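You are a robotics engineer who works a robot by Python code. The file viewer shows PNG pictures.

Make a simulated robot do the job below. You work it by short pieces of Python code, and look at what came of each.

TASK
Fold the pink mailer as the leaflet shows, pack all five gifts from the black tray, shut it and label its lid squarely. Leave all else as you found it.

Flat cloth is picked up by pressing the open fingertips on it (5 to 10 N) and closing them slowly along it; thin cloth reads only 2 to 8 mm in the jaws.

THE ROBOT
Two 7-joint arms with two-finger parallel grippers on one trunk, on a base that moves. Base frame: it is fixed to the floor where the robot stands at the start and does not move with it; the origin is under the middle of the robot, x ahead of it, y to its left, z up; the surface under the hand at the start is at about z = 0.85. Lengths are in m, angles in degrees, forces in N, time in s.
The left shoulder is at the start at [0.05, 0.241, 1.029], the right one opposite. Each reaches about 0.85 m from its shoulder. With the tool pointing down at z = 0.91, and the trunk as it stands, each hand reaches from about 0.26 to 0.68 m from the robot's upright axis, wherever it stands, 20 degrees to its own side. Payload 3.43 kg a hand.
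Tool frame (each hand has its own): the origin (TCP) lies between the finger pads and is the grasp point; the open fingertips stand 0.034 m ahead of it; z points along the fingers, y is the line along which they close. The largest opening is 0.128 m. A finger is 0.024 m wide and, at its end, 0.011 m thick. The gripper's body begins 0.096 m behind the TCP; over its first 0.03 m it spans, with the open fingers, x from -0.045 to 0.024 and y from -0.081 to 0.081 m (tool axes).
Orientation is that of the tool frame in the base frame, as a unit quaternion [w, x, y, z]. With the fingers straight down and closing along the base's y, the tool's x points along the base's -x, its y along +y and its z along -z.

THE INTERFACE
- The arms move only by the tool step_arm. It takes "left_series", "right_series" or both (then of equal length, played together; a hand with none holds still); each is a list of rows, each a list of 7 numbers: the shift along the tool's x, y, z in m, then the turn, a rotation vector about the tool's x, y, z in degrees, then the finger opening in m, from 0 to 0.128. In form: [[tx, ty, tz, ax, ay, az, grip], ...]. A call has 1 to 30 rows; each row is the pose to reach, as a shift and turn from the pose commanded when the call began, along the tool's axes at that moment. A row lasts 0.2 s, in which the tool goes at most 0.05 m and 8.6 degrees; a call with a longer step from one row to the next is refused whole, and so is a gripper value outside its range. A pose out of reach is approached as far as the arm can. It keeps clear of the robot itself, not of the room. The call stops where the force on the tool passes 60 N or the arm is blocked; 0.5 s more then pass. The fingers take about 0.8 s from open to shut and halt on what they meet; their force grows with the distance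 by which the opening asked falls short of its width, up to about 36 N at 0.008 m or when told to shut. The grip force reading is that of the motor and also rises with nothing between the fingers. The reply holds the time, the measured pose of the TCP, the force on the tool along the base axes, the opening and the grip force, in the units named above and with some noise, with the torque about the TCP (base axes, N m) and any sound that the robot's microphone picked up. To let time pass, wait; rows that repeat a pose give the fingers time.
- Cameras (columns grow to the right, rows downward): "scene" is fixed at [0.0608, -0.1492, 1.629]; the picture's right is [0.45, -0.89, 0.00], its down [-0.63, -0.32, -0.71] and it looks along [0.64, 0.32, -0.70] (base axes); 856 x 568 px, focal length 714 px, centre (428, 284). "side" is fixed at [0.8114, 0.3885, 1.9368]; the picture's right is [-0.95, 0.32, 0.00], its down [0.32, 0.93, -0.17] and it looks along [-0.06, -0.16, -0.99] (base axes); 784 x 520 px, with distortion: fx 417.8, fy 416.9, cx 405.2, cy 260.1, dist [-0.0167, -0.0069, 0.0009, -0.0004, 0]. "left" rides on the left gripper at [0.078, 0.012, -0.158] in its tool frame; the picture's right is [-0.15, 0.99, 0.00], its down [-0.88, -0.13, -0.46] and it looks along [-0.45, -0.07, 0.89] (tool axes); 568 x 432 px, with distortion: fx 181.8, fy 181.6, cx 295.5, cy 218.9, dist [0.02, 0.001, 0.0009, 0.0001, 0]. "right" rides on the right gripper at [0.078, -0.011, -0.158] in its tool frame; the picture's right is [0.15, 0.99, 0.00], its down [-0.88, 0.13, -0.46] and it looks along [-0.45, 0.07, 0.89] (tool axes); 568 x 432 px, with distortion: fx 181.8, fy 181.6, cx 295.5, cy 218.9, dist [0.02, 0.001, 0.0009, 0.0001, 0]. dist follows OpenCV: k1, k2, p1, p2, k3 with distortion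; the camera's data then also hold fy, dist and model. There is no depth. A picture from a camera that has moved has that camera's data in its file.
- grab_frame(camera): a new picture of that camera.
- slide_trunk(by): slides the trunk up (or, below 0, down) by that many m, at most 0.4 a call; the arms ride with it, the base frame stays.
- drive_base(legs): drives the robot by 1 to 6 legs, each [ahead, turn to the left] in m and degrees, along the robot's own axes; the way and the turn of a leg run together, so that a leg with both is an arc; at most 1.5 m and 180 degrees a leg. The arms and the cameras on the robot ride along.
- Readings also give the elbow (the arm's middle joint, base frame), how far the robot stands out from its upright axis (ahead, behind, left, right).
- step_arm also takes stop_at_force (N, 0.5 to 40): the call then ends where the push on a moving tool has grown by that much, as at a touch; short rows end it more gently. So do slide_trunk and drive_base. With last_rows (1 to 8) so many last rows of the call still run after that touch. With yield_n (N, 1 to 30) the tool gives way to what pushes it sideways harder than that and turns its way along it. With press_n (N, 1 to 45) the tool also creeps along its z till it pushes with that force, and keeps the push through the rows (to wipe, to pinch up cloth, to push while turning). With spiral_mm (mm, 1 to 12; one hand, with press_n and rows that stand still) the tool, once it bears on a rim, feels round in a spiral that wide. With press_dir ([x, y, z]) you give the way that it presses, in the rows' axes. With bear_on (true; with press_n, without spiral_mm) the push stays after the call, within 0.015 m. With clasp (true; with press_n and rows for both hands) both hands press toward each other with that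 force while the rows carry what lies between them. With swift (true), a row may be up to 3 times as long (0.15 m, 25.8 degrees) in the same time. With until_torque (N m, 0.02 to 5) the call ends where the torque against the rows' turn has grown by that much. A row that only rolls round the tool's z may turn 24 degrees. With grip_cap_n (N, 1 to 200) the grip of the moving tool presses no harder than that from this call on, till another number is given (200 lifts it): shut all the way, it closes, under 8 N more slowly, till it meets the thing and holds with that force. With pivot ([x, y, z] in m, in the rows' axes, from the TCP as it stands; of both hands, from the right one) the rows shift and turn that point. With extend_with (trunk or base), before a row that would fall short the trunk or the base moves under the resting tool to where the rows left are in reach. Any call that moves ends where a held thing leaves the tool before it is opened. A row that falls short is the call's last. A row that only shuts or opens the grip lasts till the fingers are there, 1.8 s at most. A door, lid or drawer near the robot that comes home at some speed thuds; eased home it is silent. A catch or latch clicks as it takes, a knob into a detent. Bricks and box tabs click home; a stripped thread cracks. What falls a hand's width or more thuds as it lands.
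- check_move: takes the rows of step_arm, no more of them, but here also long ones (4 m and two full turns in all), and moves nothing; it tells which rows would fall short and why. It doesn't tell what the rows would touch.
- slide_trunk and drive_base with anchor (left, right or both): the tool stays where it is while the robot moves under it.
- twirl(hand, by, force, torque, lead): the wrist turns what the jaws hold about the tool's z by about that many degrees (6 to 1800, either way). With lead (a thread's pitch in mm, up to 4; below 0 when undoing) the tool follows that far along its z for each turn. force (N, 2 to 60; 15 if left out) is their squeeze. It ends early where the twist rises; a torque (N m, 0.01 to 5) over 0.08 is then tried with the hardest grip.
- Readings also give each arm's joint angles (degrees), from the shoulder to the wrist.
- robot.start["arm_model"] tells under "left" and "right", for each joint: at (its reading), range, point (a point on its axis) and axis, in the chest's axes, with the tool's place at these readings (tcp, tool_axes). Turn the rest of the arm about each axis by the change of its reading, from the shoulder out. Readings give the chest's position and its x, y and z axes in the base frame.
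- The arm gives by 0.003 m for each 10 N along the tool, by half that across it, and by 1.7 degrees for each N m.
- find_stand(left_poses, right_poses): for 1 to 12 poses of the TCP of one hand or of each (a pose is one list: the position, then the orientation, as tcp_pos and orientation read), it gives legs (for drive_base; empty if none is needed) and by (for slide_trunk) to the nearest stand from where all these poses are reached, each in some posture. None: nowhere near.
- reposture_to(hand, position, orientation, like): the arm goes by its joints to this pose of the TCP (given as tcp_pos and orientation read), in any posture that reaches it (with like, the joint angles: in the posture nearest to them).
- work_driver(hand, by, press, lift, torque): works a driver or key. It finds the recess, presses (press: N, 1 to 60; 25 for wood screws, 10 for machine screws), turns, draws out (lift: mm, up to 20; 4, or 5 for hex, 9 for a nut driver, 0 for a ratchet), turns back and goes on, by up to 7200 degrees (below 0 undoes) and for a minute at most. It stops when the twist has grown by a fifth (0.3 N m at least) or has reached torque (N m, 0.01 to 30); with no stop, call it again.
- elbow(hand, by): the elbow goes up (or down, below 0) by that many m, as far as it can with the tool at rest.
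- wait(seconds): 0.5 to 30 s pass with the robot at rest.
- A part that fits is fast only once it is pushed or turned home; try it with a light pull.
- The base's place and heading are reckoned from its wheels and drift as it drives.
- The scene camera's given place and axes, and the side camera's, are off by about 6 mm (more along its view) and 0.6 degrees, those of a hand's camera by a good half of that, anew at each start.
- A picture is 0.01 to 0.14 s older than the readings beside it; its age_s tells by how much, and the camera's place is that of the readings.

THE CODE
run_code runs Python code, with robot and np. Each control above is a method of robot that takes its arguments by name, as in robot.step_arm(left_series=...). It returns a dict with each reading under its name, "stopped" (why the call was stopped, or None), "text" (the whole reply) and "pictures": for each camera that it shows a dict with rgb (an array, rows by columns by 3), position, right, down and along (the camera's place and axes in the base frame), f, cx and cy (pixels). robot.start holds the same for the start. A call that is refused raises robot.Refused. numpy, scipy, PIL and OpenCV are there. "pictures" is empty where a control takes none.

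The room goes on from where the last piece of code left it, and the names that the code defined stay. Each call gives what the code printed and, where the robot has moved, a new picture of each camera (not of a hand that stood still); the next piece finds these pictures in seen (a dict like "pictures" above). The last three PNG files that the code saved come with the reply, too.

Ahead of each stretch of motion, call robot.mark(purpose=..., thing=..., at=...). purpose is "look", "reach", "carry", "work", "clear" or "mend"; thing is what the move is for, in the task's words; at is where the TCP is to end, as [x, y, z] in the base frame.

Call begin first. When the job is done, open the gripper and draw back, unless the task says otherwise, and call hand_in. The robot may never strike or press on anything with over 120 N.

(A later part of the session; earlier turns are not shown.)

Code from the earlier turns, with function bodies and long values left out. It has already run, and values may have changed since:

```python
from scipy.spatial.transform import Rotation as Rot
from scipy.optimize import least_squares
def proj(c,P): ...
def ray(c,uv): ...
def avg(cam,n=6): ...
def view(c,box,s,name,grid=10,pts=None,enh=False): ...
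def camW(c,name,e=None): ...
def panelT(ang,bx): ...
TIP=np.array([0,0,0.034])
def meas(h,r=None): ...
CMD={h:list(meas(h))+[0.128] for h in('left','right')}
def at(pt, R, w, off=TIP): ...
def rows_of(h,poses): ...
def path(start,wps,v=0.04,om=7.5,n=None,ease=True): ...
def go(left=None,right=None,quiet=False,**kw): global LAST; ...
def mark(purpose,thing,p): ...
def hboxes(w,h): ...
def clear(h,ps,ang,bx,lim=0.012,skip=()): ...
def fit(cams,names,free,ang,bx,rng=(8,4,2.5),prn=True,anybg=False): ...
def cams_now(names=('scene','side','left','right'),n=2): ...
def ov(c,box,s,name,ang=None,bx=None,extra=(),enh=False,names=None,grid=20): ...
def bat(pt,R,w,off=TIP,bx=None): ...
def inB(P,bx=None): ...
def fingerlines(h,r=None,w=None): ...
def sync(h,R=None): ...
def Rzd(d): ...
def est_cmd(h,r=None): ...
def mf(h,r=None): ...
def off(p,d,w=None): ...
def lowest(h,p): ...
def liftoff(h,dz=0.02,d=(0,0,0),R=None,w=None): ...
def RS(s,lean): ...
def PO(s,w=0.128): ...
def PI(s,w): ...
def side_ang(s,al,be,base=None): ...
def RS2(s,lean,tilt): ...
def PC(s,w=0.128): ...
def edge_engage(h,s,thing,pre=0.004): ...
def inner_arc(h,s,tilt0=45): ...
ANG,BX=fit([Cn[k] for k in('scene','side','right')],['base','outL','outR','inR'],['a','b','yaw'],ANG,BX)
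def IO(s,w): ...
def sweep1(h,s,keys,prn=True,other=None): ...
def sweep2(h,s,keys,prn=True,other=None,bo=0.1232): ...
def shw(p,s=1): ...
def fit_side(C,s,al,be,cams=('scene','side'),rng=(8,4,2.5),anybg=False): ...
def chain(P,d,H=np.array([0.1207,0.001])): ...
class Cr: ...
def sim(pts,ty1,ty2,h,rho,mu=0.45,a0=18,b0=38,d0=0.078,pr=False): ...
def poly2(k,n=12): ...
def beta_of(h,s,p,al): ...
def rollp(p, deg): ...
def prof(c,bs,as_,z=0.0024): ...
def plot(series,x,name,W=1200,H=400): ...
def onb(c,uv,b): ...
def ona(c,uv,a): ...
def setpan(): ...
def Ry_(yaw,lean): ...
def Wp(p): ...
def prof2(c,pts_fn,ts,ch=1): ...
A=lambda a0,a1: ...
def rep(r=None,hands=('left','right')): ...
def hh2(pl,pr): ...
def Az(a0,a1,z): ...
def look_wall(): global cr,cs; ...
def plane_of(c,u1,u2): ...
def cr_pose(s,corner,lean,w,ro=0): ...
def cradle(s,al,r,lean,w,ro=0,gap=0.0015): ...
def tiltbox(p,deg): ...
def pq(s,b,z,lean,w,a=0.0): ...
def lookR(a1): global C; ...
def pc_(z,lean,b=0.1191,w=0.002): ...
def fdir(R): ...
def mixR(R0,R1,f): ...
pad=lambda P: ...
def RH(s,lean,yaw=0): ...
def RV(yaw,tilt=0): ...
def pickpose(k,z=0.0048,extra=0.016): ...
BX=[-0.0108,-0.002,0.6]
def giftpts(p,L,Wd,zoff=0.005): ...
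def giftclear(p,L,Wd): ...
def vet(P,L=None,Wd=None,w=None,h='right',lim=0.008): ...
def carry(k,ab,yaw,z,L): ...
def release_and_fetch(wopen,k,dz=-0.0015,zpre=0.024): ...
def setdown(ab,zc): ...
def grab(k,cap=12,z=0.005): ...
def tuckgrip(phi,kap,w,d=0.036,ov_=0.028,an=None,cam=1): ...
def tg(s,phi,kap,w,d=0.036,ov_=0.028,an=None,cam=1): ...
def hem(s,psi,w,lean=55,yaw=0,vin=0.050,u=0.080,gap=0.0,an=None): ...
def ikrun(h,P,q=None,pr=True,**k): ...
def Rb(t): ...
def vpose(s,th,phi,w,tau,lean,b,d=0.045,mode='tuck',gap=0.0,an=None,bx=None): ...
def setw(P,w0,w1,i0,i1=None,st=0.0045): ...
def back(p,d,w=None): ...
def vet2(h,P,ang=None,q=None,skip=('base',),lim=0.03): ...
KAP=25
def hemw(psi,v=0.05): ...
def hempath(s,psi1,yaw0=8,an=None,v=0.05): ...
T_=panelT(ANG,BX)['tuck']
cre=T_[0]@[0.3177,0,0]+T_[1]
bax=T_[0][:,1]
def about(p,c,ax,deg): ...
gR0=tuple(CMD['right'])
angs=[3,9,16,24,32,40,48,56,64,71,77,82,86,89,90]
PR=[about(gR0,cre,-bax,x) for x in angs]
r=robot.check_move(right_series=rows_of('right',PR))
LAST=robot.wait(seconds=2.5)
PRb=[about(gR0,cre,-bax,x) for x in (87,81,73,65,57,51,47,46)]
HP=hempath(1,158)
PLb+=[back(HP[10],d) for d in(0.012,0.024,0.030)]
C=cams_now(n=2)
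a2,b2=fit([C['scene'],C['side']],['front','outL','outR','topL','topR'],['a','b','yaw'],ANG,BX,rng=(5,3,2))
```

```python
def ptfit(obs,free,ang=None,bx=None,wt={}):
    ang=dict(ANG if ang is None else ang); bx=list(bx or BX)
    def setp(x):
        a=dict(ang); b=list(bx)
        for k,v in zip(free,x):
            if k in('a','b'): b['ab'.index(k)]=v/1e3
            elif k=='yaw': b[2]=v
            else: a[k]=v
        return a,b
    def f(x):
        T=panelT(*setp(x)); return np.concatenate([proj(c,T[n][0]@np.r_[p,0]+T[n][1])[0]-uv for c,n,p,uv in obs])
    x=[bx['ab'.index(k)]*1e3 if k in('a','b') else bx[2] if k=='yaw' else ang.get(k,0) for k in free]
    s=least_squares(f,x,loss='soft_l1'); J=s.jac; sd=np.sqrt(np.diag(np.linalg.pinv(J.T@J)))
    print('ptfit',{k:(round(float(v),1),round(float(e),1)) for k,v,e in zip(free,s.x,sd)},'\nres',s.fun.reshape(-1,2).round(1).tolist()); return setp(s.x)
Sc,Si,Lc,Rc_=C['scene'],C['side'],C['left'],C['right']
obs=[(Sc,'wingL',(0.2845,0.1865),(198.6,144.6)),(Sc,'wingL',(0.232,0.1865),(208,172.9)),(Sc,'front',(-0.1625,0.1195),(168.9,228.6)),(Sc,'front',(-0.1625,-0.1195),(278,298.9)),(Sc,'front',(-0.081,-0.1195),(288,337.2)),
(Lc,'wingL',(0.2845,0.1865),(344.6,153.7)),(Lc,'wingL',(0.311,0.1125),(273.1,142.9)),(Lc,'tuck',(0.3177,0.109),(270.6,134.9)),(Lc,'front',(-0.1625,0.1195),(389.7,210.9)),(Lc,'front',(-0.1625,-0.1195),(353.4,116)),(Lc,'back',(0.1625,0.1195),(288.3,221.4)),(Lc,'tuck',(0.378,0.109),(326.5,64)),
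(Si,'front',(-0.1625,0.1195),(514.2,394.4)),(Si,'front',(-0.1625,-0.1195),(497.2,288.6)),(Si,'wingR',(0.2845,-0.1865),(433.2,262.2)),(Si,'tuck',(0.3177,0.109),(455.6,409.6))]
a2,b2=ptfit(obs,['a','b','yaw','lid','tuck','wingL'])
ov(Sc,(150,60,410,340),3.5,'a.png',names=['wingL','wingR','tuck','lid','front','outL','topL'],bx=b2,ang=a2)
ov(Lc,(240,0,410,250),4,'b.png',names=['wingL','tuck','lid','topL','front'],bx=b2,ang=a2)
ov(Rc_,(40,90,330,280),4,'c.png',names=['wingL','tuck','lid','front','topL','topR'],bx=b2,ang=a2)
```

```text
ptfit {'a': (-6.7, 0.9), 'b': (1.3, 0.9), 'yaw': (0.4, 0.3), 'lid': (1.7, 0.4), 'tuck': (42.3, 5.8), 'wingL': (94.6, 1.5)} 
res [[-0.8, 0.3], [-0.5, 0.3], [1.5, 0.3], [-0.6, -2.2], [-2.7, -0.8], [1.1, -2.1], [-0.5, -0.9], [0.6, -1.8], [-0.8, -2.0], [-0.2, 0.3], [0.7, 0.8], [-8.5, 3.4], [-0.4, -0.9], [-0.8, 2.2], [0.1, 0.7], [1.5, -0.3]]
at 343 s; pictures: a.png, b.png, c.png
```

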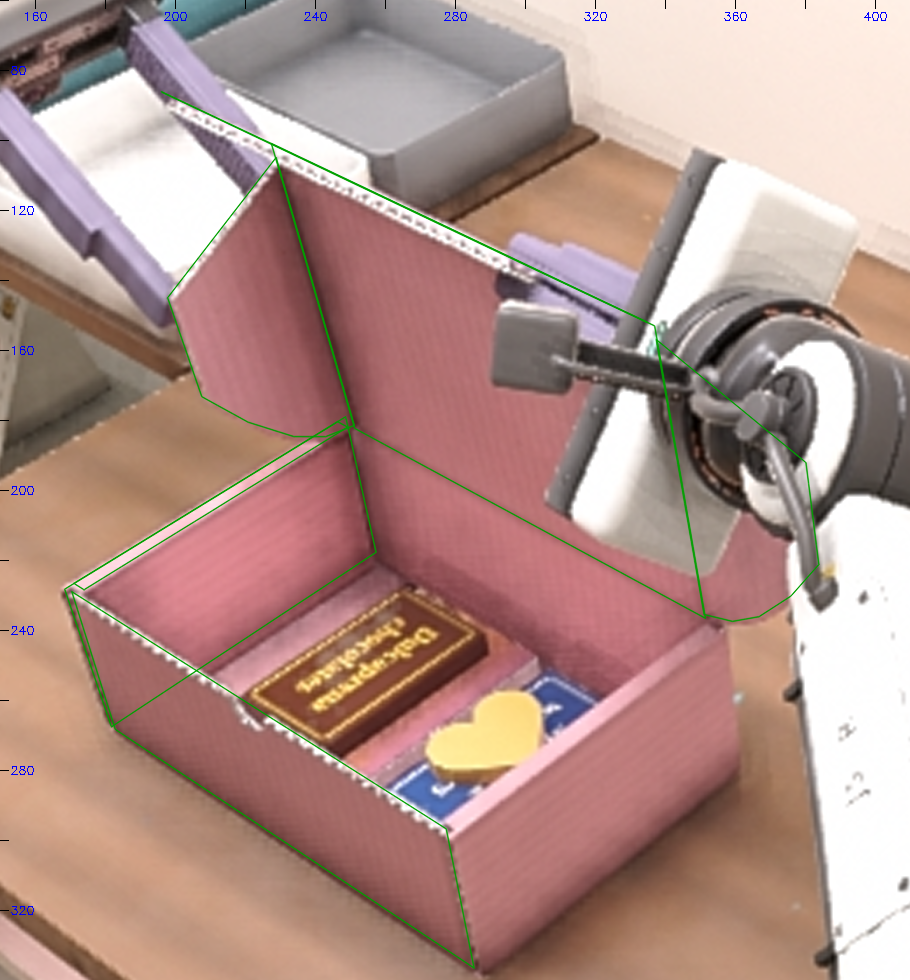

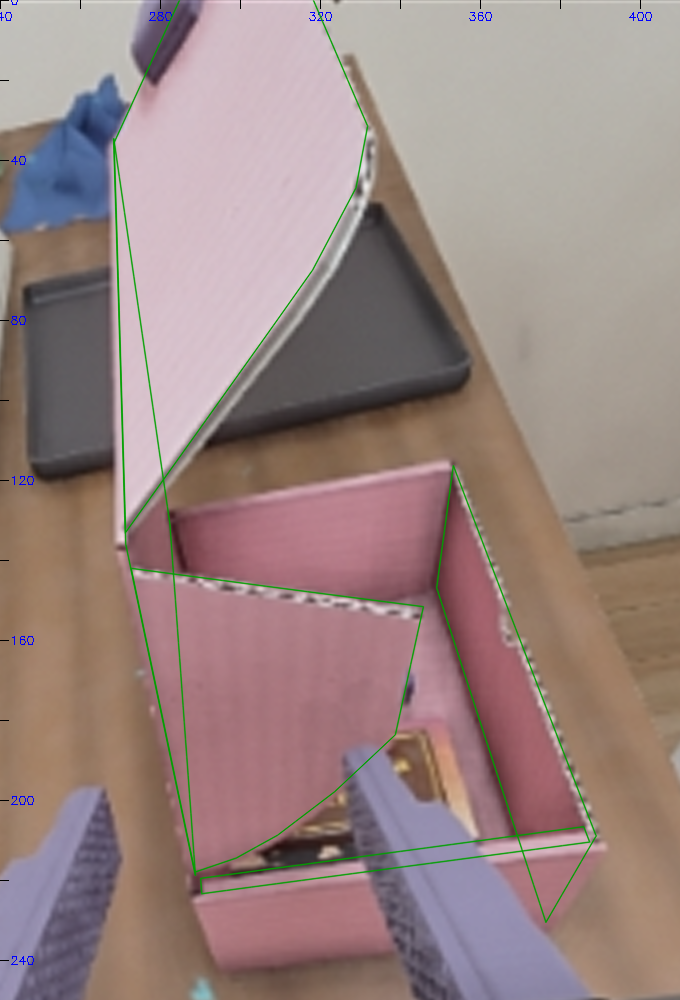

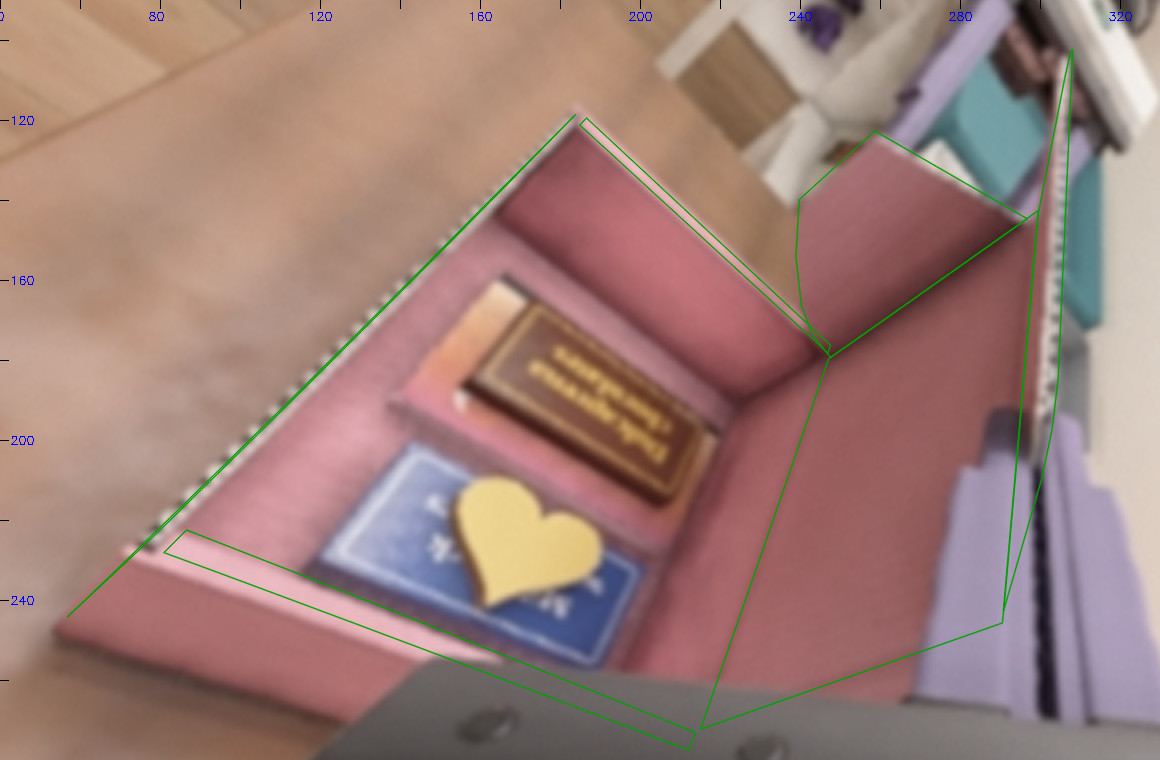

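```python
BX=[-0.0068,-0.0002,0.5]; ANG.update(lid=1.4,tuck=44,wingL=94.6)
# tuck plane check against the right hand that holds it
P,R=meas('right'); T_=panelT(ANG,BX)['tuck']; print('right tip off tuck plane',((P+R@TIP-T_[1])@T_[0]*1e3).round(1),'normal dev',np.degrees(np.arcsin(np.clip(R[:,1]@T_[0][:,0],-1,1))).round(1),np.degrees(np.arcsin(R[:,1]@T_[0][:,1])).round(1))
gL=tg(1,44,KAP,0.030,d=0.038,ov_=0.038)
l0=tuple(CMD['left'])
wp=[bat((0.045,0.158,0.225),mixR(RH(1,55),Rzd(-BX[2])@gL[1],0.45),0.066),off(back(gL,0.068,0.066),(0,0,-0.004)),back(gL,0.042,0.066),(gL[0],gL[1],0.066)]
PL=setw(path(l0,wp,v=0.03,om=7.5),0.066,0.030,1)
q=vet2('left',PL); print(hh2(PL[-1],tuple(CMD['right'])))
```

```text
right tip off tuck plane [354.9 -75.6  -0.2] normal dev 0.6 -0.2
left 11 rows; 0:lid/tip- 26 | 7:tuck/tip- 20 | 8:tuck/tip+ 13 | 9:tuck/tip+ 13 | 10:tuck/tip+ 14 ; q [  98.   62.  -85.  102.  -35.   41. -100.]
138
at 343 s; pictures: none, as the robot has not moved
```

```python
mark('reach','tuck flap of the mailer lid',gL)
go(left=PL)
d=est_cmd('left')[0]-CMD['left'][0]
assert np.linalg.norm(d)<0.005 and np.linalg.norm(mf('left'))<4
go(left=[(gL[0],gL[1],0.0)],grip_cap_n=200,quiet=True); rep()
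assert 0.0008<LAST['left_width']<0.004
r0=tuple(CMD['right']); r0=(r0[0],r0[1],0.030)
hR0=hem(-1,0,0.066,yaw=8,gap=0.007)
Rh=hR0[1]
wp=[back(r0,0.040),back(r0,0.064),at(Wp((0.075,-0.172,0.278)),mixR(r0[1],Rh,0.5),0.03),at(Wp((0.126,-0.192,0.228)),mixR(r0[1],Rh,0.92),0.03),(hR0[0],hR0[1],0.03)]
PR=setw(path(r0,wp,v=0.035,om=7.5),0.030,0.066,4)
q=vet2('right',PR)
```

```text
t 345.9 stopped: None
  left tip [ 35.3  70.4 266.6] F [-0.1  0.7 -0.6] M [-0.    0.02  0.02] w 0.03 0.1 dev [ 1.7 -0.6  2.7] [-0.5 -0.1  0. ] q [  96   62  -82  102  -36   42 -100]
t 346.8 stopped: None
  left tip [ 34.   71.5 263.4] F [-1.  -1.1 -0.9] M [ 0.33 -0.   -0.16] w 0.0022 36.1 dev [ 0.7  0.5 -0.3] [-0.2 -0.  -0.5] q [  96   62  -82  102  -36   42 -100]
  right tip [ 36.9 -75.5 262.9] F [2.4 1.4 2.2] M [-0.07  0.06 -0.15] w 0.0017 35.9 dev [ 0.   1.1 -1.2] [ 0.6 -0.3 -0.3] q [ 84  60 -68 106 -52  41 -87]
  > left_mean force: [-0.6, 0.11, -0.21]
  > right_mean force: [1.06, -0.19, 1.71]
right 13 rows; 0:tuck/tip- 13 | 1:tuck/tip- 13 | 2:tuck/tip- 27 | 8:wingR/tip- 27 | 9:wingR/tip- 16 | 10:wingR/tip- 10 | 11:wingR/tip- 5 | 12:wingR/tip- 4 ; q [ 93.  46. -85.  61. -41.  75. -70.]
at 347 s; pictures: scene, left, side
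```

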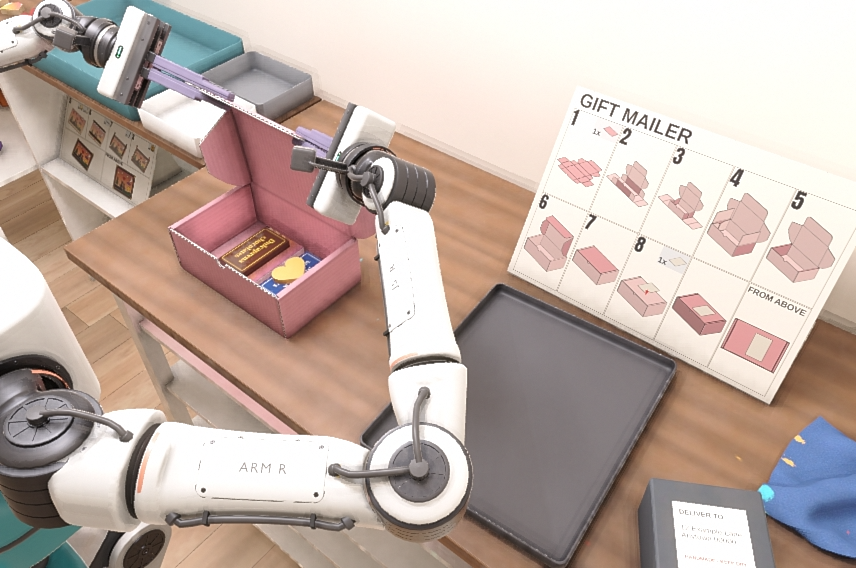

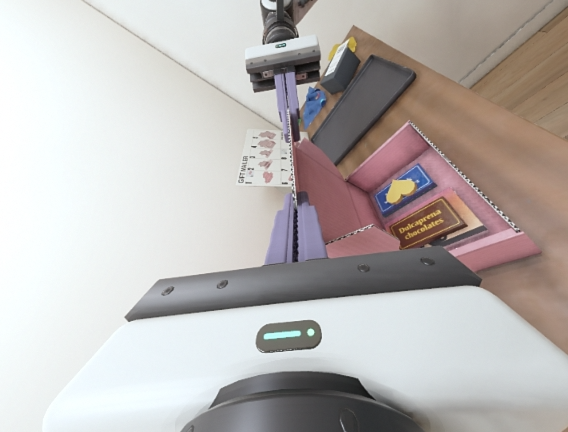

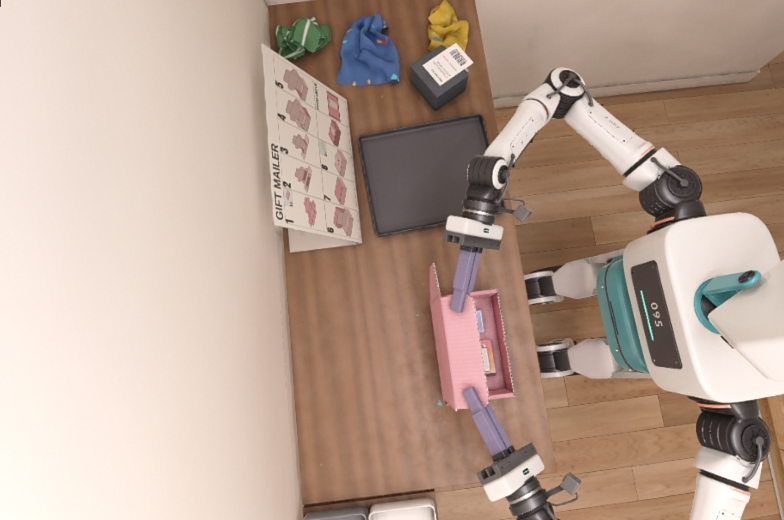

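```python
hR0=hem(-1,0,0.066,yaw=8,gap=0.010)
wp=[back(r0,0.040),back(r0,0.064),at(Wp((0.075,-0.172,0.278)),mixR(r0[1],Rh,0.5),0.03),at(Wp((0.128,-0.192,0.228)),mixR(r0[1],Rh,0.92),0.03),(hR0[0],hR0[1],0.03)]
PR=setw(path(r0,wp,v=0.035,om=7.5),0.030,0.066,4)
mark('reach','right wing of the mailer lid',hR0)
go(right=[r0],quiet=True); assert LAST['right_width']>0.02
go(right=PR,quiet=True); rep()
cR=camW(avg('right',2),'right')
ov(cR,(130,0,400,280),3.4,'a.png',names=['wingR','lid','tuck','topR','front'],extra=fingerlines('right'))
```

```text
t 350.6 stopped: None
  left tip [ 35.4  71.5 265.6] F [-0.8 -0.7  1. ] M [0.27 0.08 0.02] w 0.0022 35.8 dev [1.9 0.4 1.9] [-0.2  0.2  0. ] q [ 96  62 -82 102 -36  42 -99]
  right tip [ 121.5 -182.7  153.2] F [0.1 0.1 0.2] M [-0.03 -0.02  0.03] w 0.0659 0.1 dev [-1.   2.6 -0.8] [ 0.6 -0.8  0.1] q [ 89  46 -78  61 -45  76 -69]
at 351 s; pictures: scene, right, side, a.png
```

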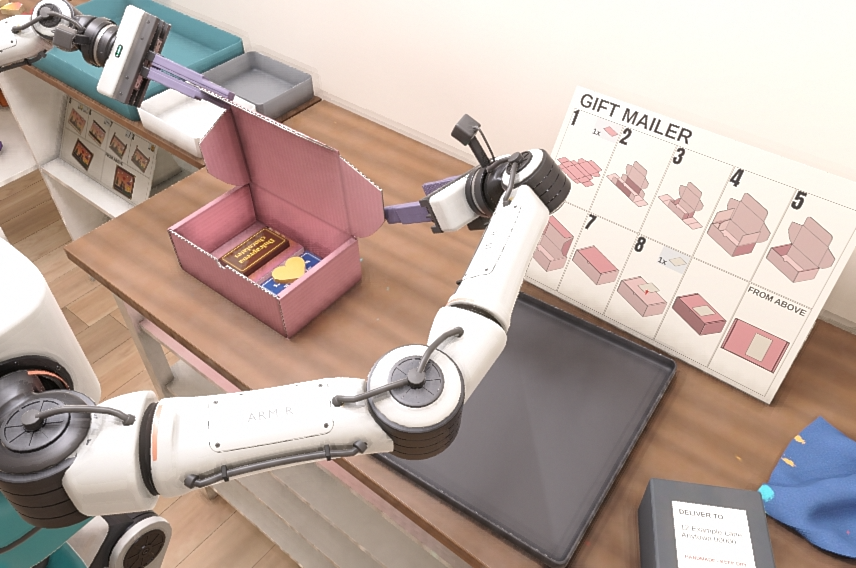

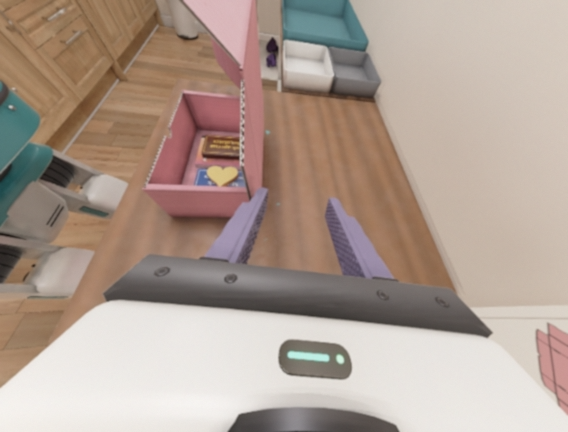

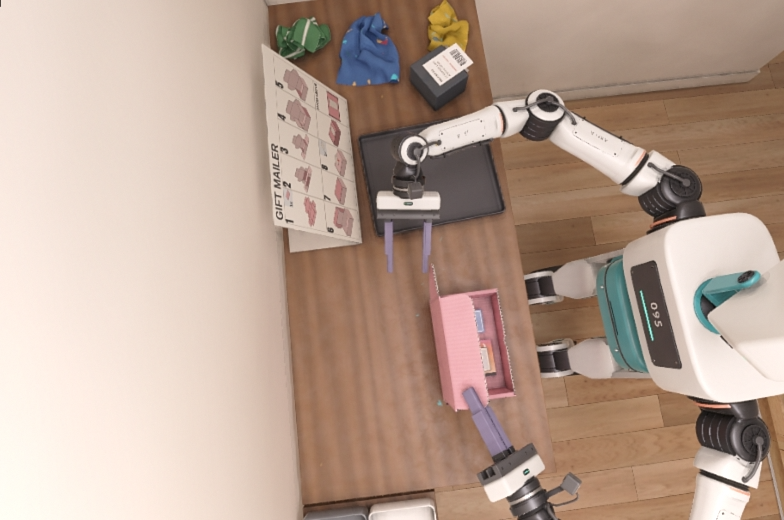

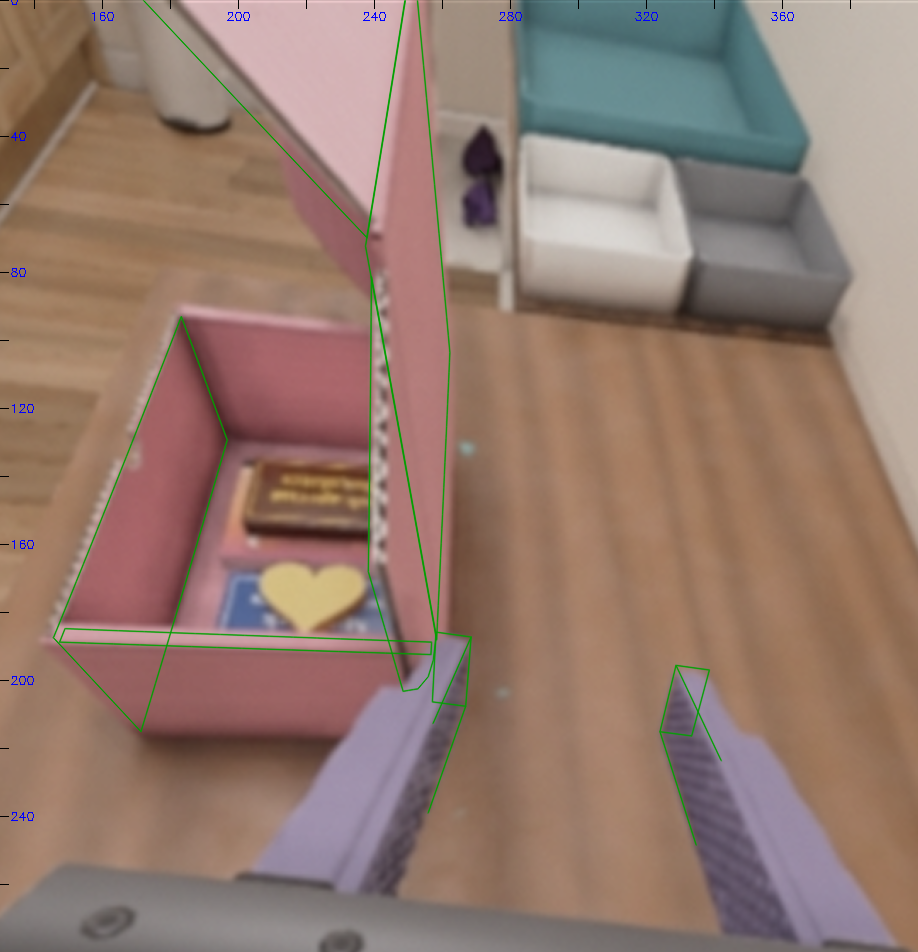

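```python
ANG['lid']=0.8; sync('right')
HPR=hempath(-1,160)
mark('work','right wing of the mailer lid',HPR[-1])
go(right=HPR,grip_cap_n=14,quiet=True); rep()
LAST=robot.wait(seconds=6); rep()
```

```text
t 355.2 stopped: None
  left tip [ 35.6  71.7 265.7] F [ 1.5 -0.1 -0.4] M [0.28 0.05 0.06] w 0.0022 35.8 dev [1.2 0.6 2.2] [-0.2 -0.   0.2] q [ 96  62 -82 102 -36  42 -99]
  right tip [ 60.1 -73.7 151. ] F [-0.7 -1.1  0.1] M [-0.01 -0.03  0.01] w 0.0234 1.7 dev [ 0.4 -1.3 -1.3] [ 0.4 -0.5  0.1] q [ 89  42 -79  78 -47  68 -60]
t 361.3 stopped: None
  left tip [ 35.9  71.7 265.5] F [-0.1  0.2  0.1] M [ 0.23  0.1  -0.01] w 0.0022 35.5 dev [2.4 0.6 1.8] [-0.3  0.1  0. ] q [ 96  62 -82 102 -36  42 -99]
  right tip [ 60.5 -73.7 150.8] F [-0.4 -0.6 -0.6] M [0.01 0.01 0.06] w 0.0192 1.5 dev [ 0.8 -1.3 -1.6] [ 0.6 -0.4  0.1] q [ 89  42 -79  77 -47  68 -60]
  > left_mean force: [0.08, 0.3, 0.06]
  > right_mean force: [-0.02, -0.27, -0.03]
at 361 s; pictures: scene, right, side
```

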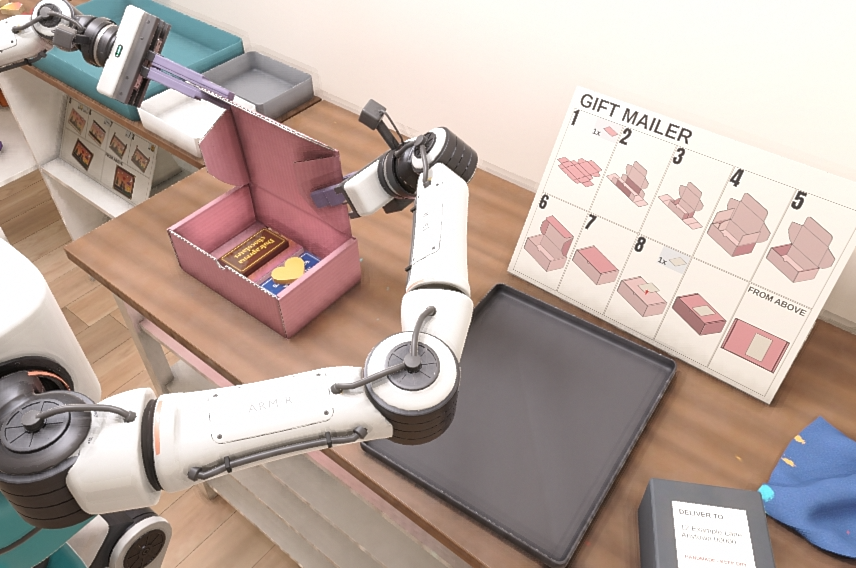

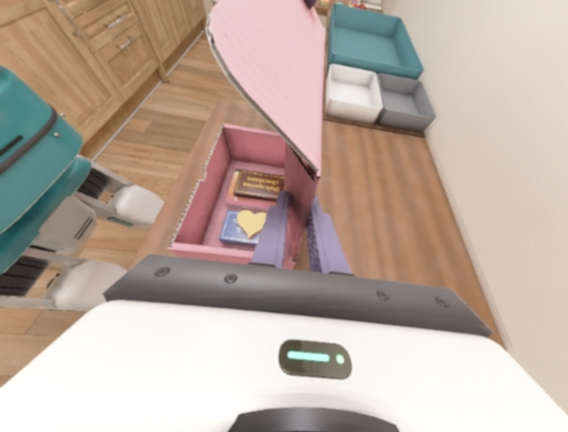

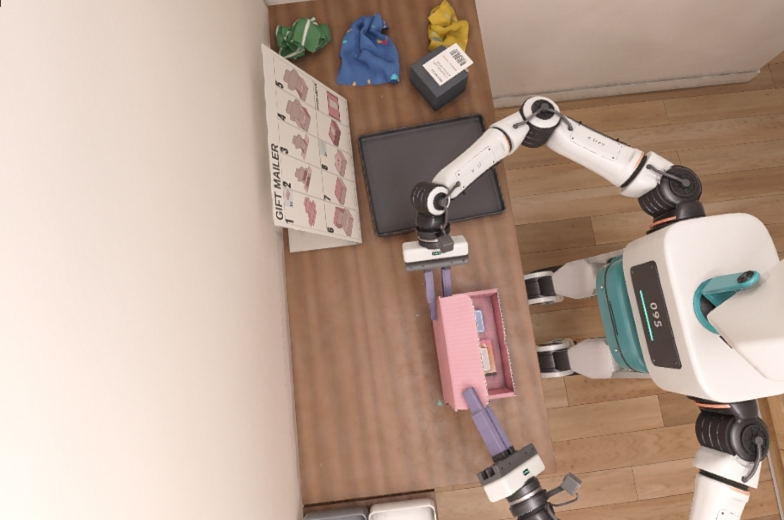

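```python
PRb=HPR[10:-1][::-1]+[back(HPR[10],d) for d in(0.012,0.024,0.030)]
mark('clear','right wing of the mailer lid',PRb[-1])
go(right=PRb,quiet=True); rep()
C=cams_now(n=2); Sc,Si,Lc,Rc_=C['scene'],C['side'],C['left'],C['right']
ANG['wingR']=95
ov(Sc,(160,80,380,345),4,'a.png',names=['wingL','wingR','tuck','lid','front','topR','topL'])
ov(Rc_,(170,0,350,260),4,'b.png',names=['wingR','wingL','tuck','lid','topR','front'])
ov(Lc,(270,90,550,290),4,'c.png',names=['wingL','wingR','front','topL','topR'])
```

```text
t 364.1 stopped: None
  left tip [ 35.9  71.7 265.5] F [-0.1  0.1  0.6] M [ 0.21  0.08 -0.01] w 0.0022 36.1 dev [2.4 0.6 1.8] [-0.3  0.1  0. ] q [ 96  62 -82 102 -36  42 -99]
  right tip [  52.2 -141.3  167.8] F [ 0.   0.4 -0.2] M [0.   0.04 0.02] w 0.0661 0.0 dev [ 0.3  0.1 -0.3] [ 0.7 -0.6  0.1] q [ 89  50 -76  77 -44  76 -64]
at 364 s; pictures: scene, right, side, a.png, b.png, c.png
```

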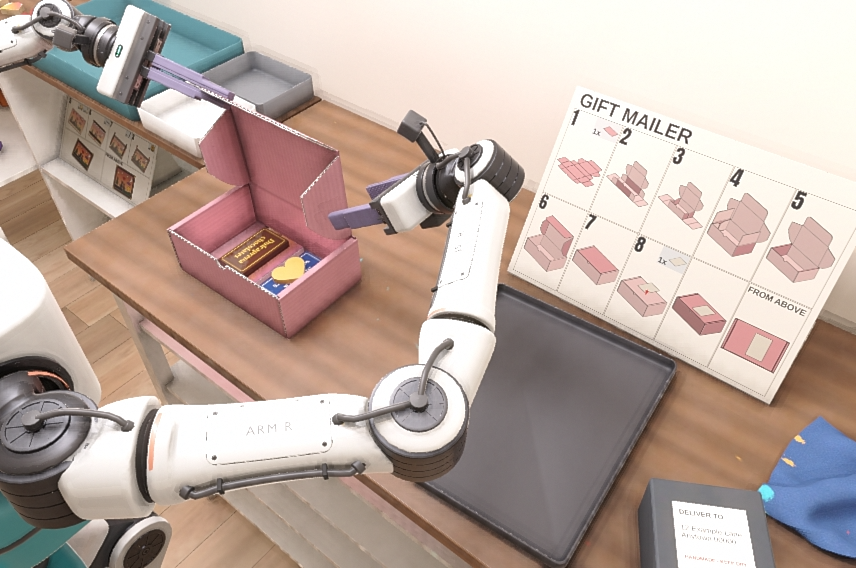

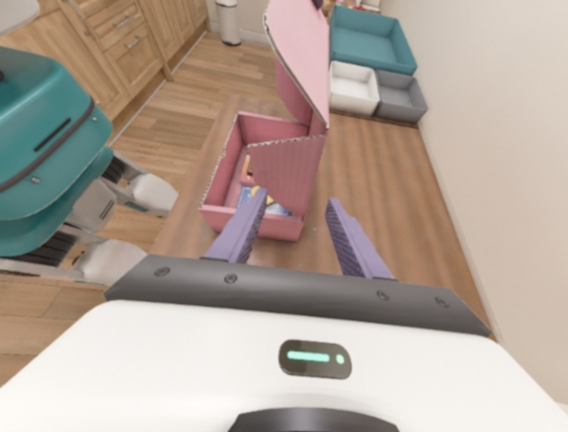

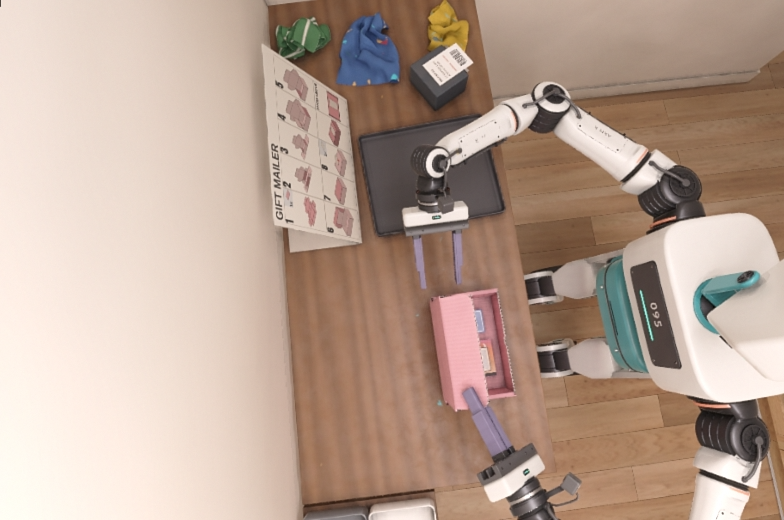

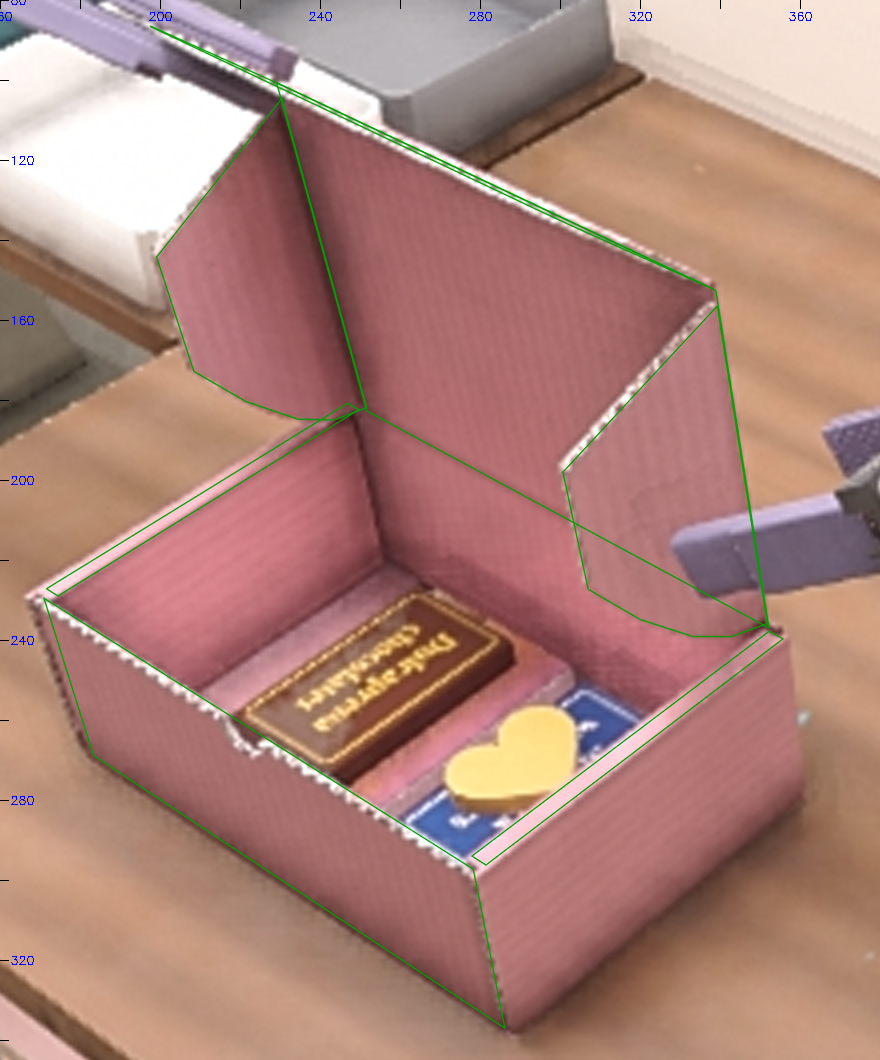

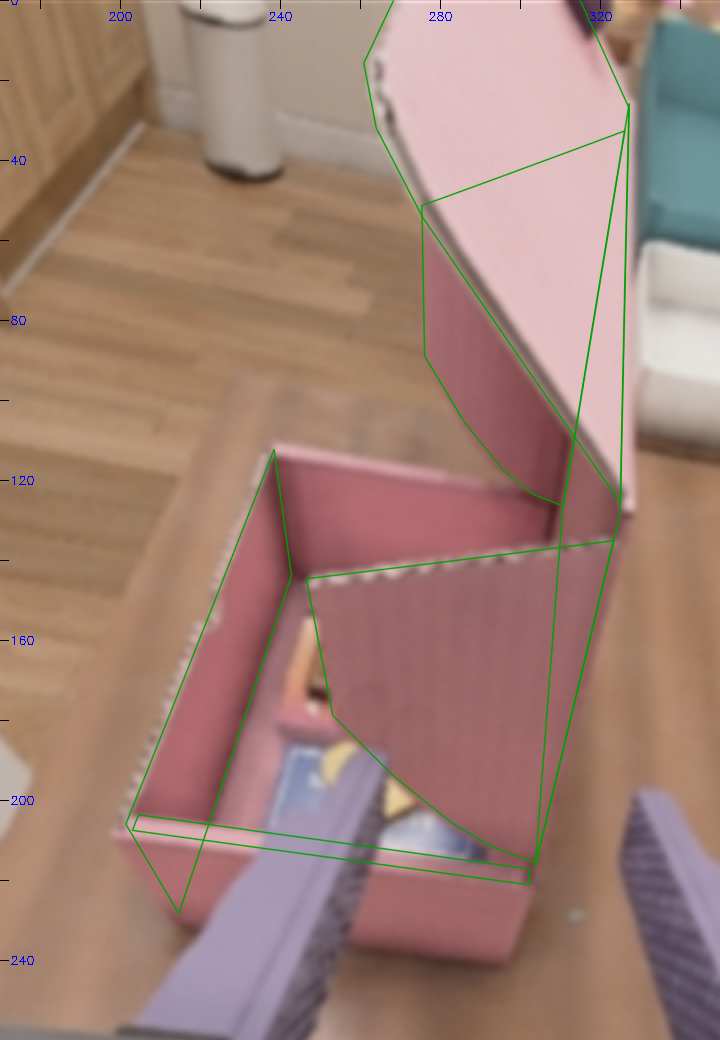

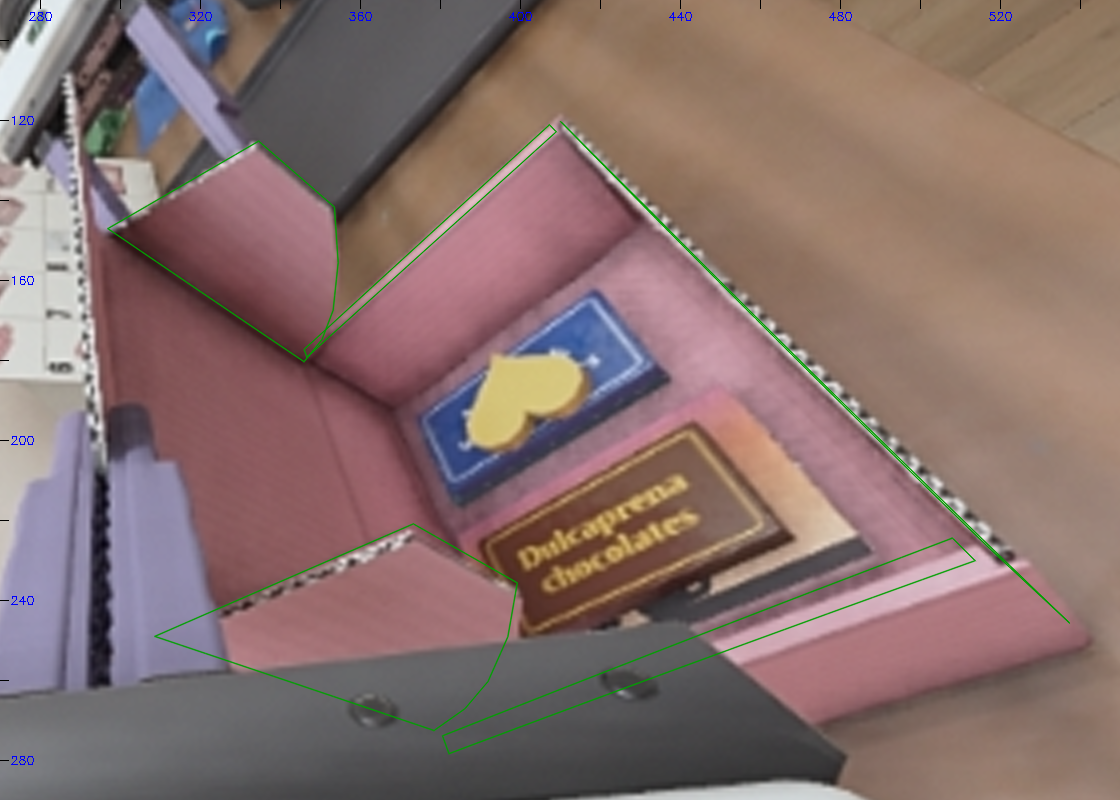

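```python
P,R=meas('left')
def ontool(c,uv,x,P,R):
    d=ray(c,uv)@R; o=(c['position']-P)@R; t=(x-o[0])/d[:,0]; return ((o+d*t[:,None])*1e3).round(1)
view(Lc,(255,180,340,275),10,'a.png',grid=5)
print(ontool(Lc,[(285.5,193.8),(282.5,209.5),(277,211.2),(270,240),(307,192),(308.8,205.5),(314.5,205.8),(326.2,252.5)],0.012,P,R))
```

```text
[[ 12.   -9.8  26.6]
 [ 12.  -10.3 -14.7]
 [ 12.  -15.  -16.7]
 [ 12.  -15.4 -61.7]
 [ 12.   13.6  22. ]
 [ 12.   13.3 -14.2]
 [ 12.   18.1 -16.6]
 [ 12.   18.7 -81.7]]
at 364 s; pictures: a.png
```

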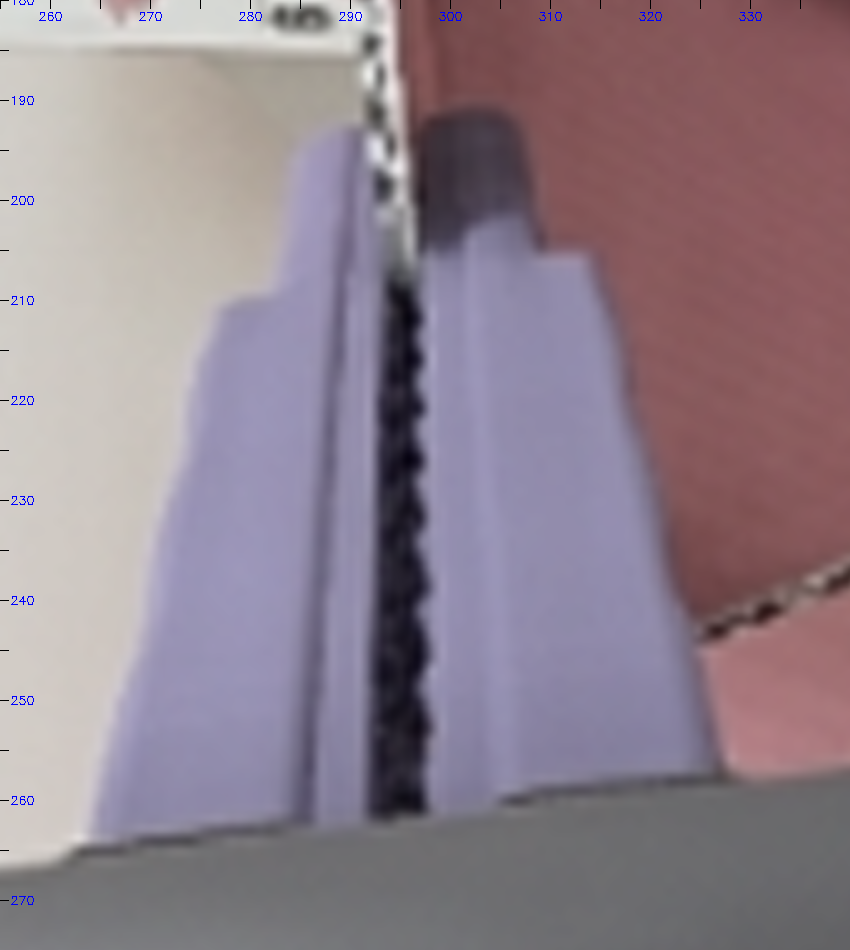

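```python
_hb_old=hboxes
def hboxes(w,h):
    B=_hb_old(w,h)
    for n,g in(('+',1),('-',-1)):
        y=sorted([g*w/2,g*(w/2+.011)]); B['tip'+n]=([-.012,y[0],-.012],[.012,y[1],.034])
        y=sorted([g*w/2,g*(w/2+.016)]); B['fin'+n]=([-.012,y[0],-.096],[.012,y[1],-.012])
    return B
ANG.update(lid=0.8,tuck=44.5,wingR=95)
Rst=RH(-1,68,-6); print(Rst[:,2])
stop=bat((0.0945,-0.022,0.038),Rst,0.0)
r0=tuple(CMD['right'])
wp=[bat((0.095,-0.146,0.140),mixR(RH(-1,55),Rst,0.4),0.0),bat((0.110,-0.112,0.085),mixR(RH(-1,55),Rst,0.85),0.0),bat((0.103,-0.06,0.053),Rst,0.0),stop]
PR=setw(path((r0[0],r0[1],0.0),wp,v=0.028,om=7.5),0.066,0.0,0,4)
q=vet2('right',PR); print(clear('right',stop,ANG,BX,lim=0.03,skip=('base',)), lowest('right',stop))
LEAN=25; BP=-0.045
v0=vpose(1,87.2,44.5,0.054,12,LEAN,BP,gap=0.010)
l0=(CMD['left'][0],CMD['left'][1],0.030)
wp=[back(l0,0.040),back(l0,0.062),at(Wp((0.042,0.128,0.318)),mixR(l0[1],v0[1],0.3),0.03),at(Wp((0.062,0.04,0.322)),mixR(l0[1],v0[1],0.75),0.03),(v0[0],v0[1],0.03)]
PL=setw(path(l0,wp,v=0.035,om=7.5),0.030,0.054,7)
qL=vet2('left',PL)
n=max(len(PL),len(PR)); print([hh2(PL[min(i,len(PL)-1)],PR[min(i,len(PR)-1)]) for i in range(n)])
```

```text
[-0.0969  0.9221 -0.3746]
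right 10 rows; 0:wingR/tip- 26 | 1:wingR/tip- 27 | 2:lid/tip- 26 | 3:lid/tip- 19 | 4:outR/tip- 17 | 5:outR/tip- 18 | 6:outR/fin- 12 | 7:back/tip- 9 | 8:back/tip- 4 | 9:back/tip- 2 ; q [ 76.  28. -85.  53. -29.  68. -91.]
[('back', 'tip-', 2.3), ('back', 'fin-', 2.4), ('outR', 'fin-', 6.4), ('lid', 'fin-', 6.9), ('earBR', 'fin-', 8.3), ('wingR', 'fin-', 8.3)] 27
left 13 rows; 0:tuck/tip- 12 | 1:tuck/tip- 12 | 2:tuck/tip- 22 | 3:tuck/tip+ 21 | 4:tuck/tip+ 26 | 5:tuck/tip+ 26 | 6:tuck/tip+ 22 | 7:tuck/tip+ 24 | 8:tuck/tip+ 25 | 9:tuck/tip+ 23 | 10:tuck/tip+ 18 | 11:tuck/tip+ 12 | 12:tuck/tip+ 10 ; q [119.   9. -85.  53. -63.  87. -42.]
[225, 259, 300, 313, 323, 317, 297, 260, 219, 188, 160, 139, 131]
at 364 s; pictures: none, as the robot has not moved
```

```python
mark('reach','mailer lid',v0)
go(left=[l0],quiet=True); assert LAST['left_width']>0.02
go(left=PL,right=[r0]*2+PR,quiet=True); rep()
C=cams_now(n=2); Sc,Si,Lc,Rc_=C['scene'],C['side'],C['left'],C['right']
ov(Sc,(160,60,400,345),3.6,'a.png',names=['wingL','wingR','tuck','lid','front','topR','topL'],extra=fingerlines('left'))
ov(Rc_,(130,0,400,280),3.4,'b.png',names=['wingR','tuck','lid','back','outR'],extra=fingerlines('right'))
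ov(Lc,(200,60,480,290),3.6,'c.png',names=['wingR','tuck','lid','front','topR'],extra=fingerlines('left'))
```

```text
t 367.9 stopped: None
  left tip [ 69.  -52.7 299.8] F [0.2 0.1 0. ] M [-0.01 -0.01  0.  ] w 0.0541 0.0 dev [2.1 3.2 2.4] [-0.8  0.1 -0.2] q [124   9 -96  53 -52  83 -45]
  right tip [ 89.1 -20.   39.1] F [ 0.3 -0.4  0.4] M [-0.   -0.03  0.01] w 0.0177 0.1 dev [1.3 1.2 0.7] [ 0.8 -0.4  0.2] q [ 72  27 -76  52 -37  70 -89]
at 368 s; pictures: scene, right, left, side, a.png, b.png, c.png
```

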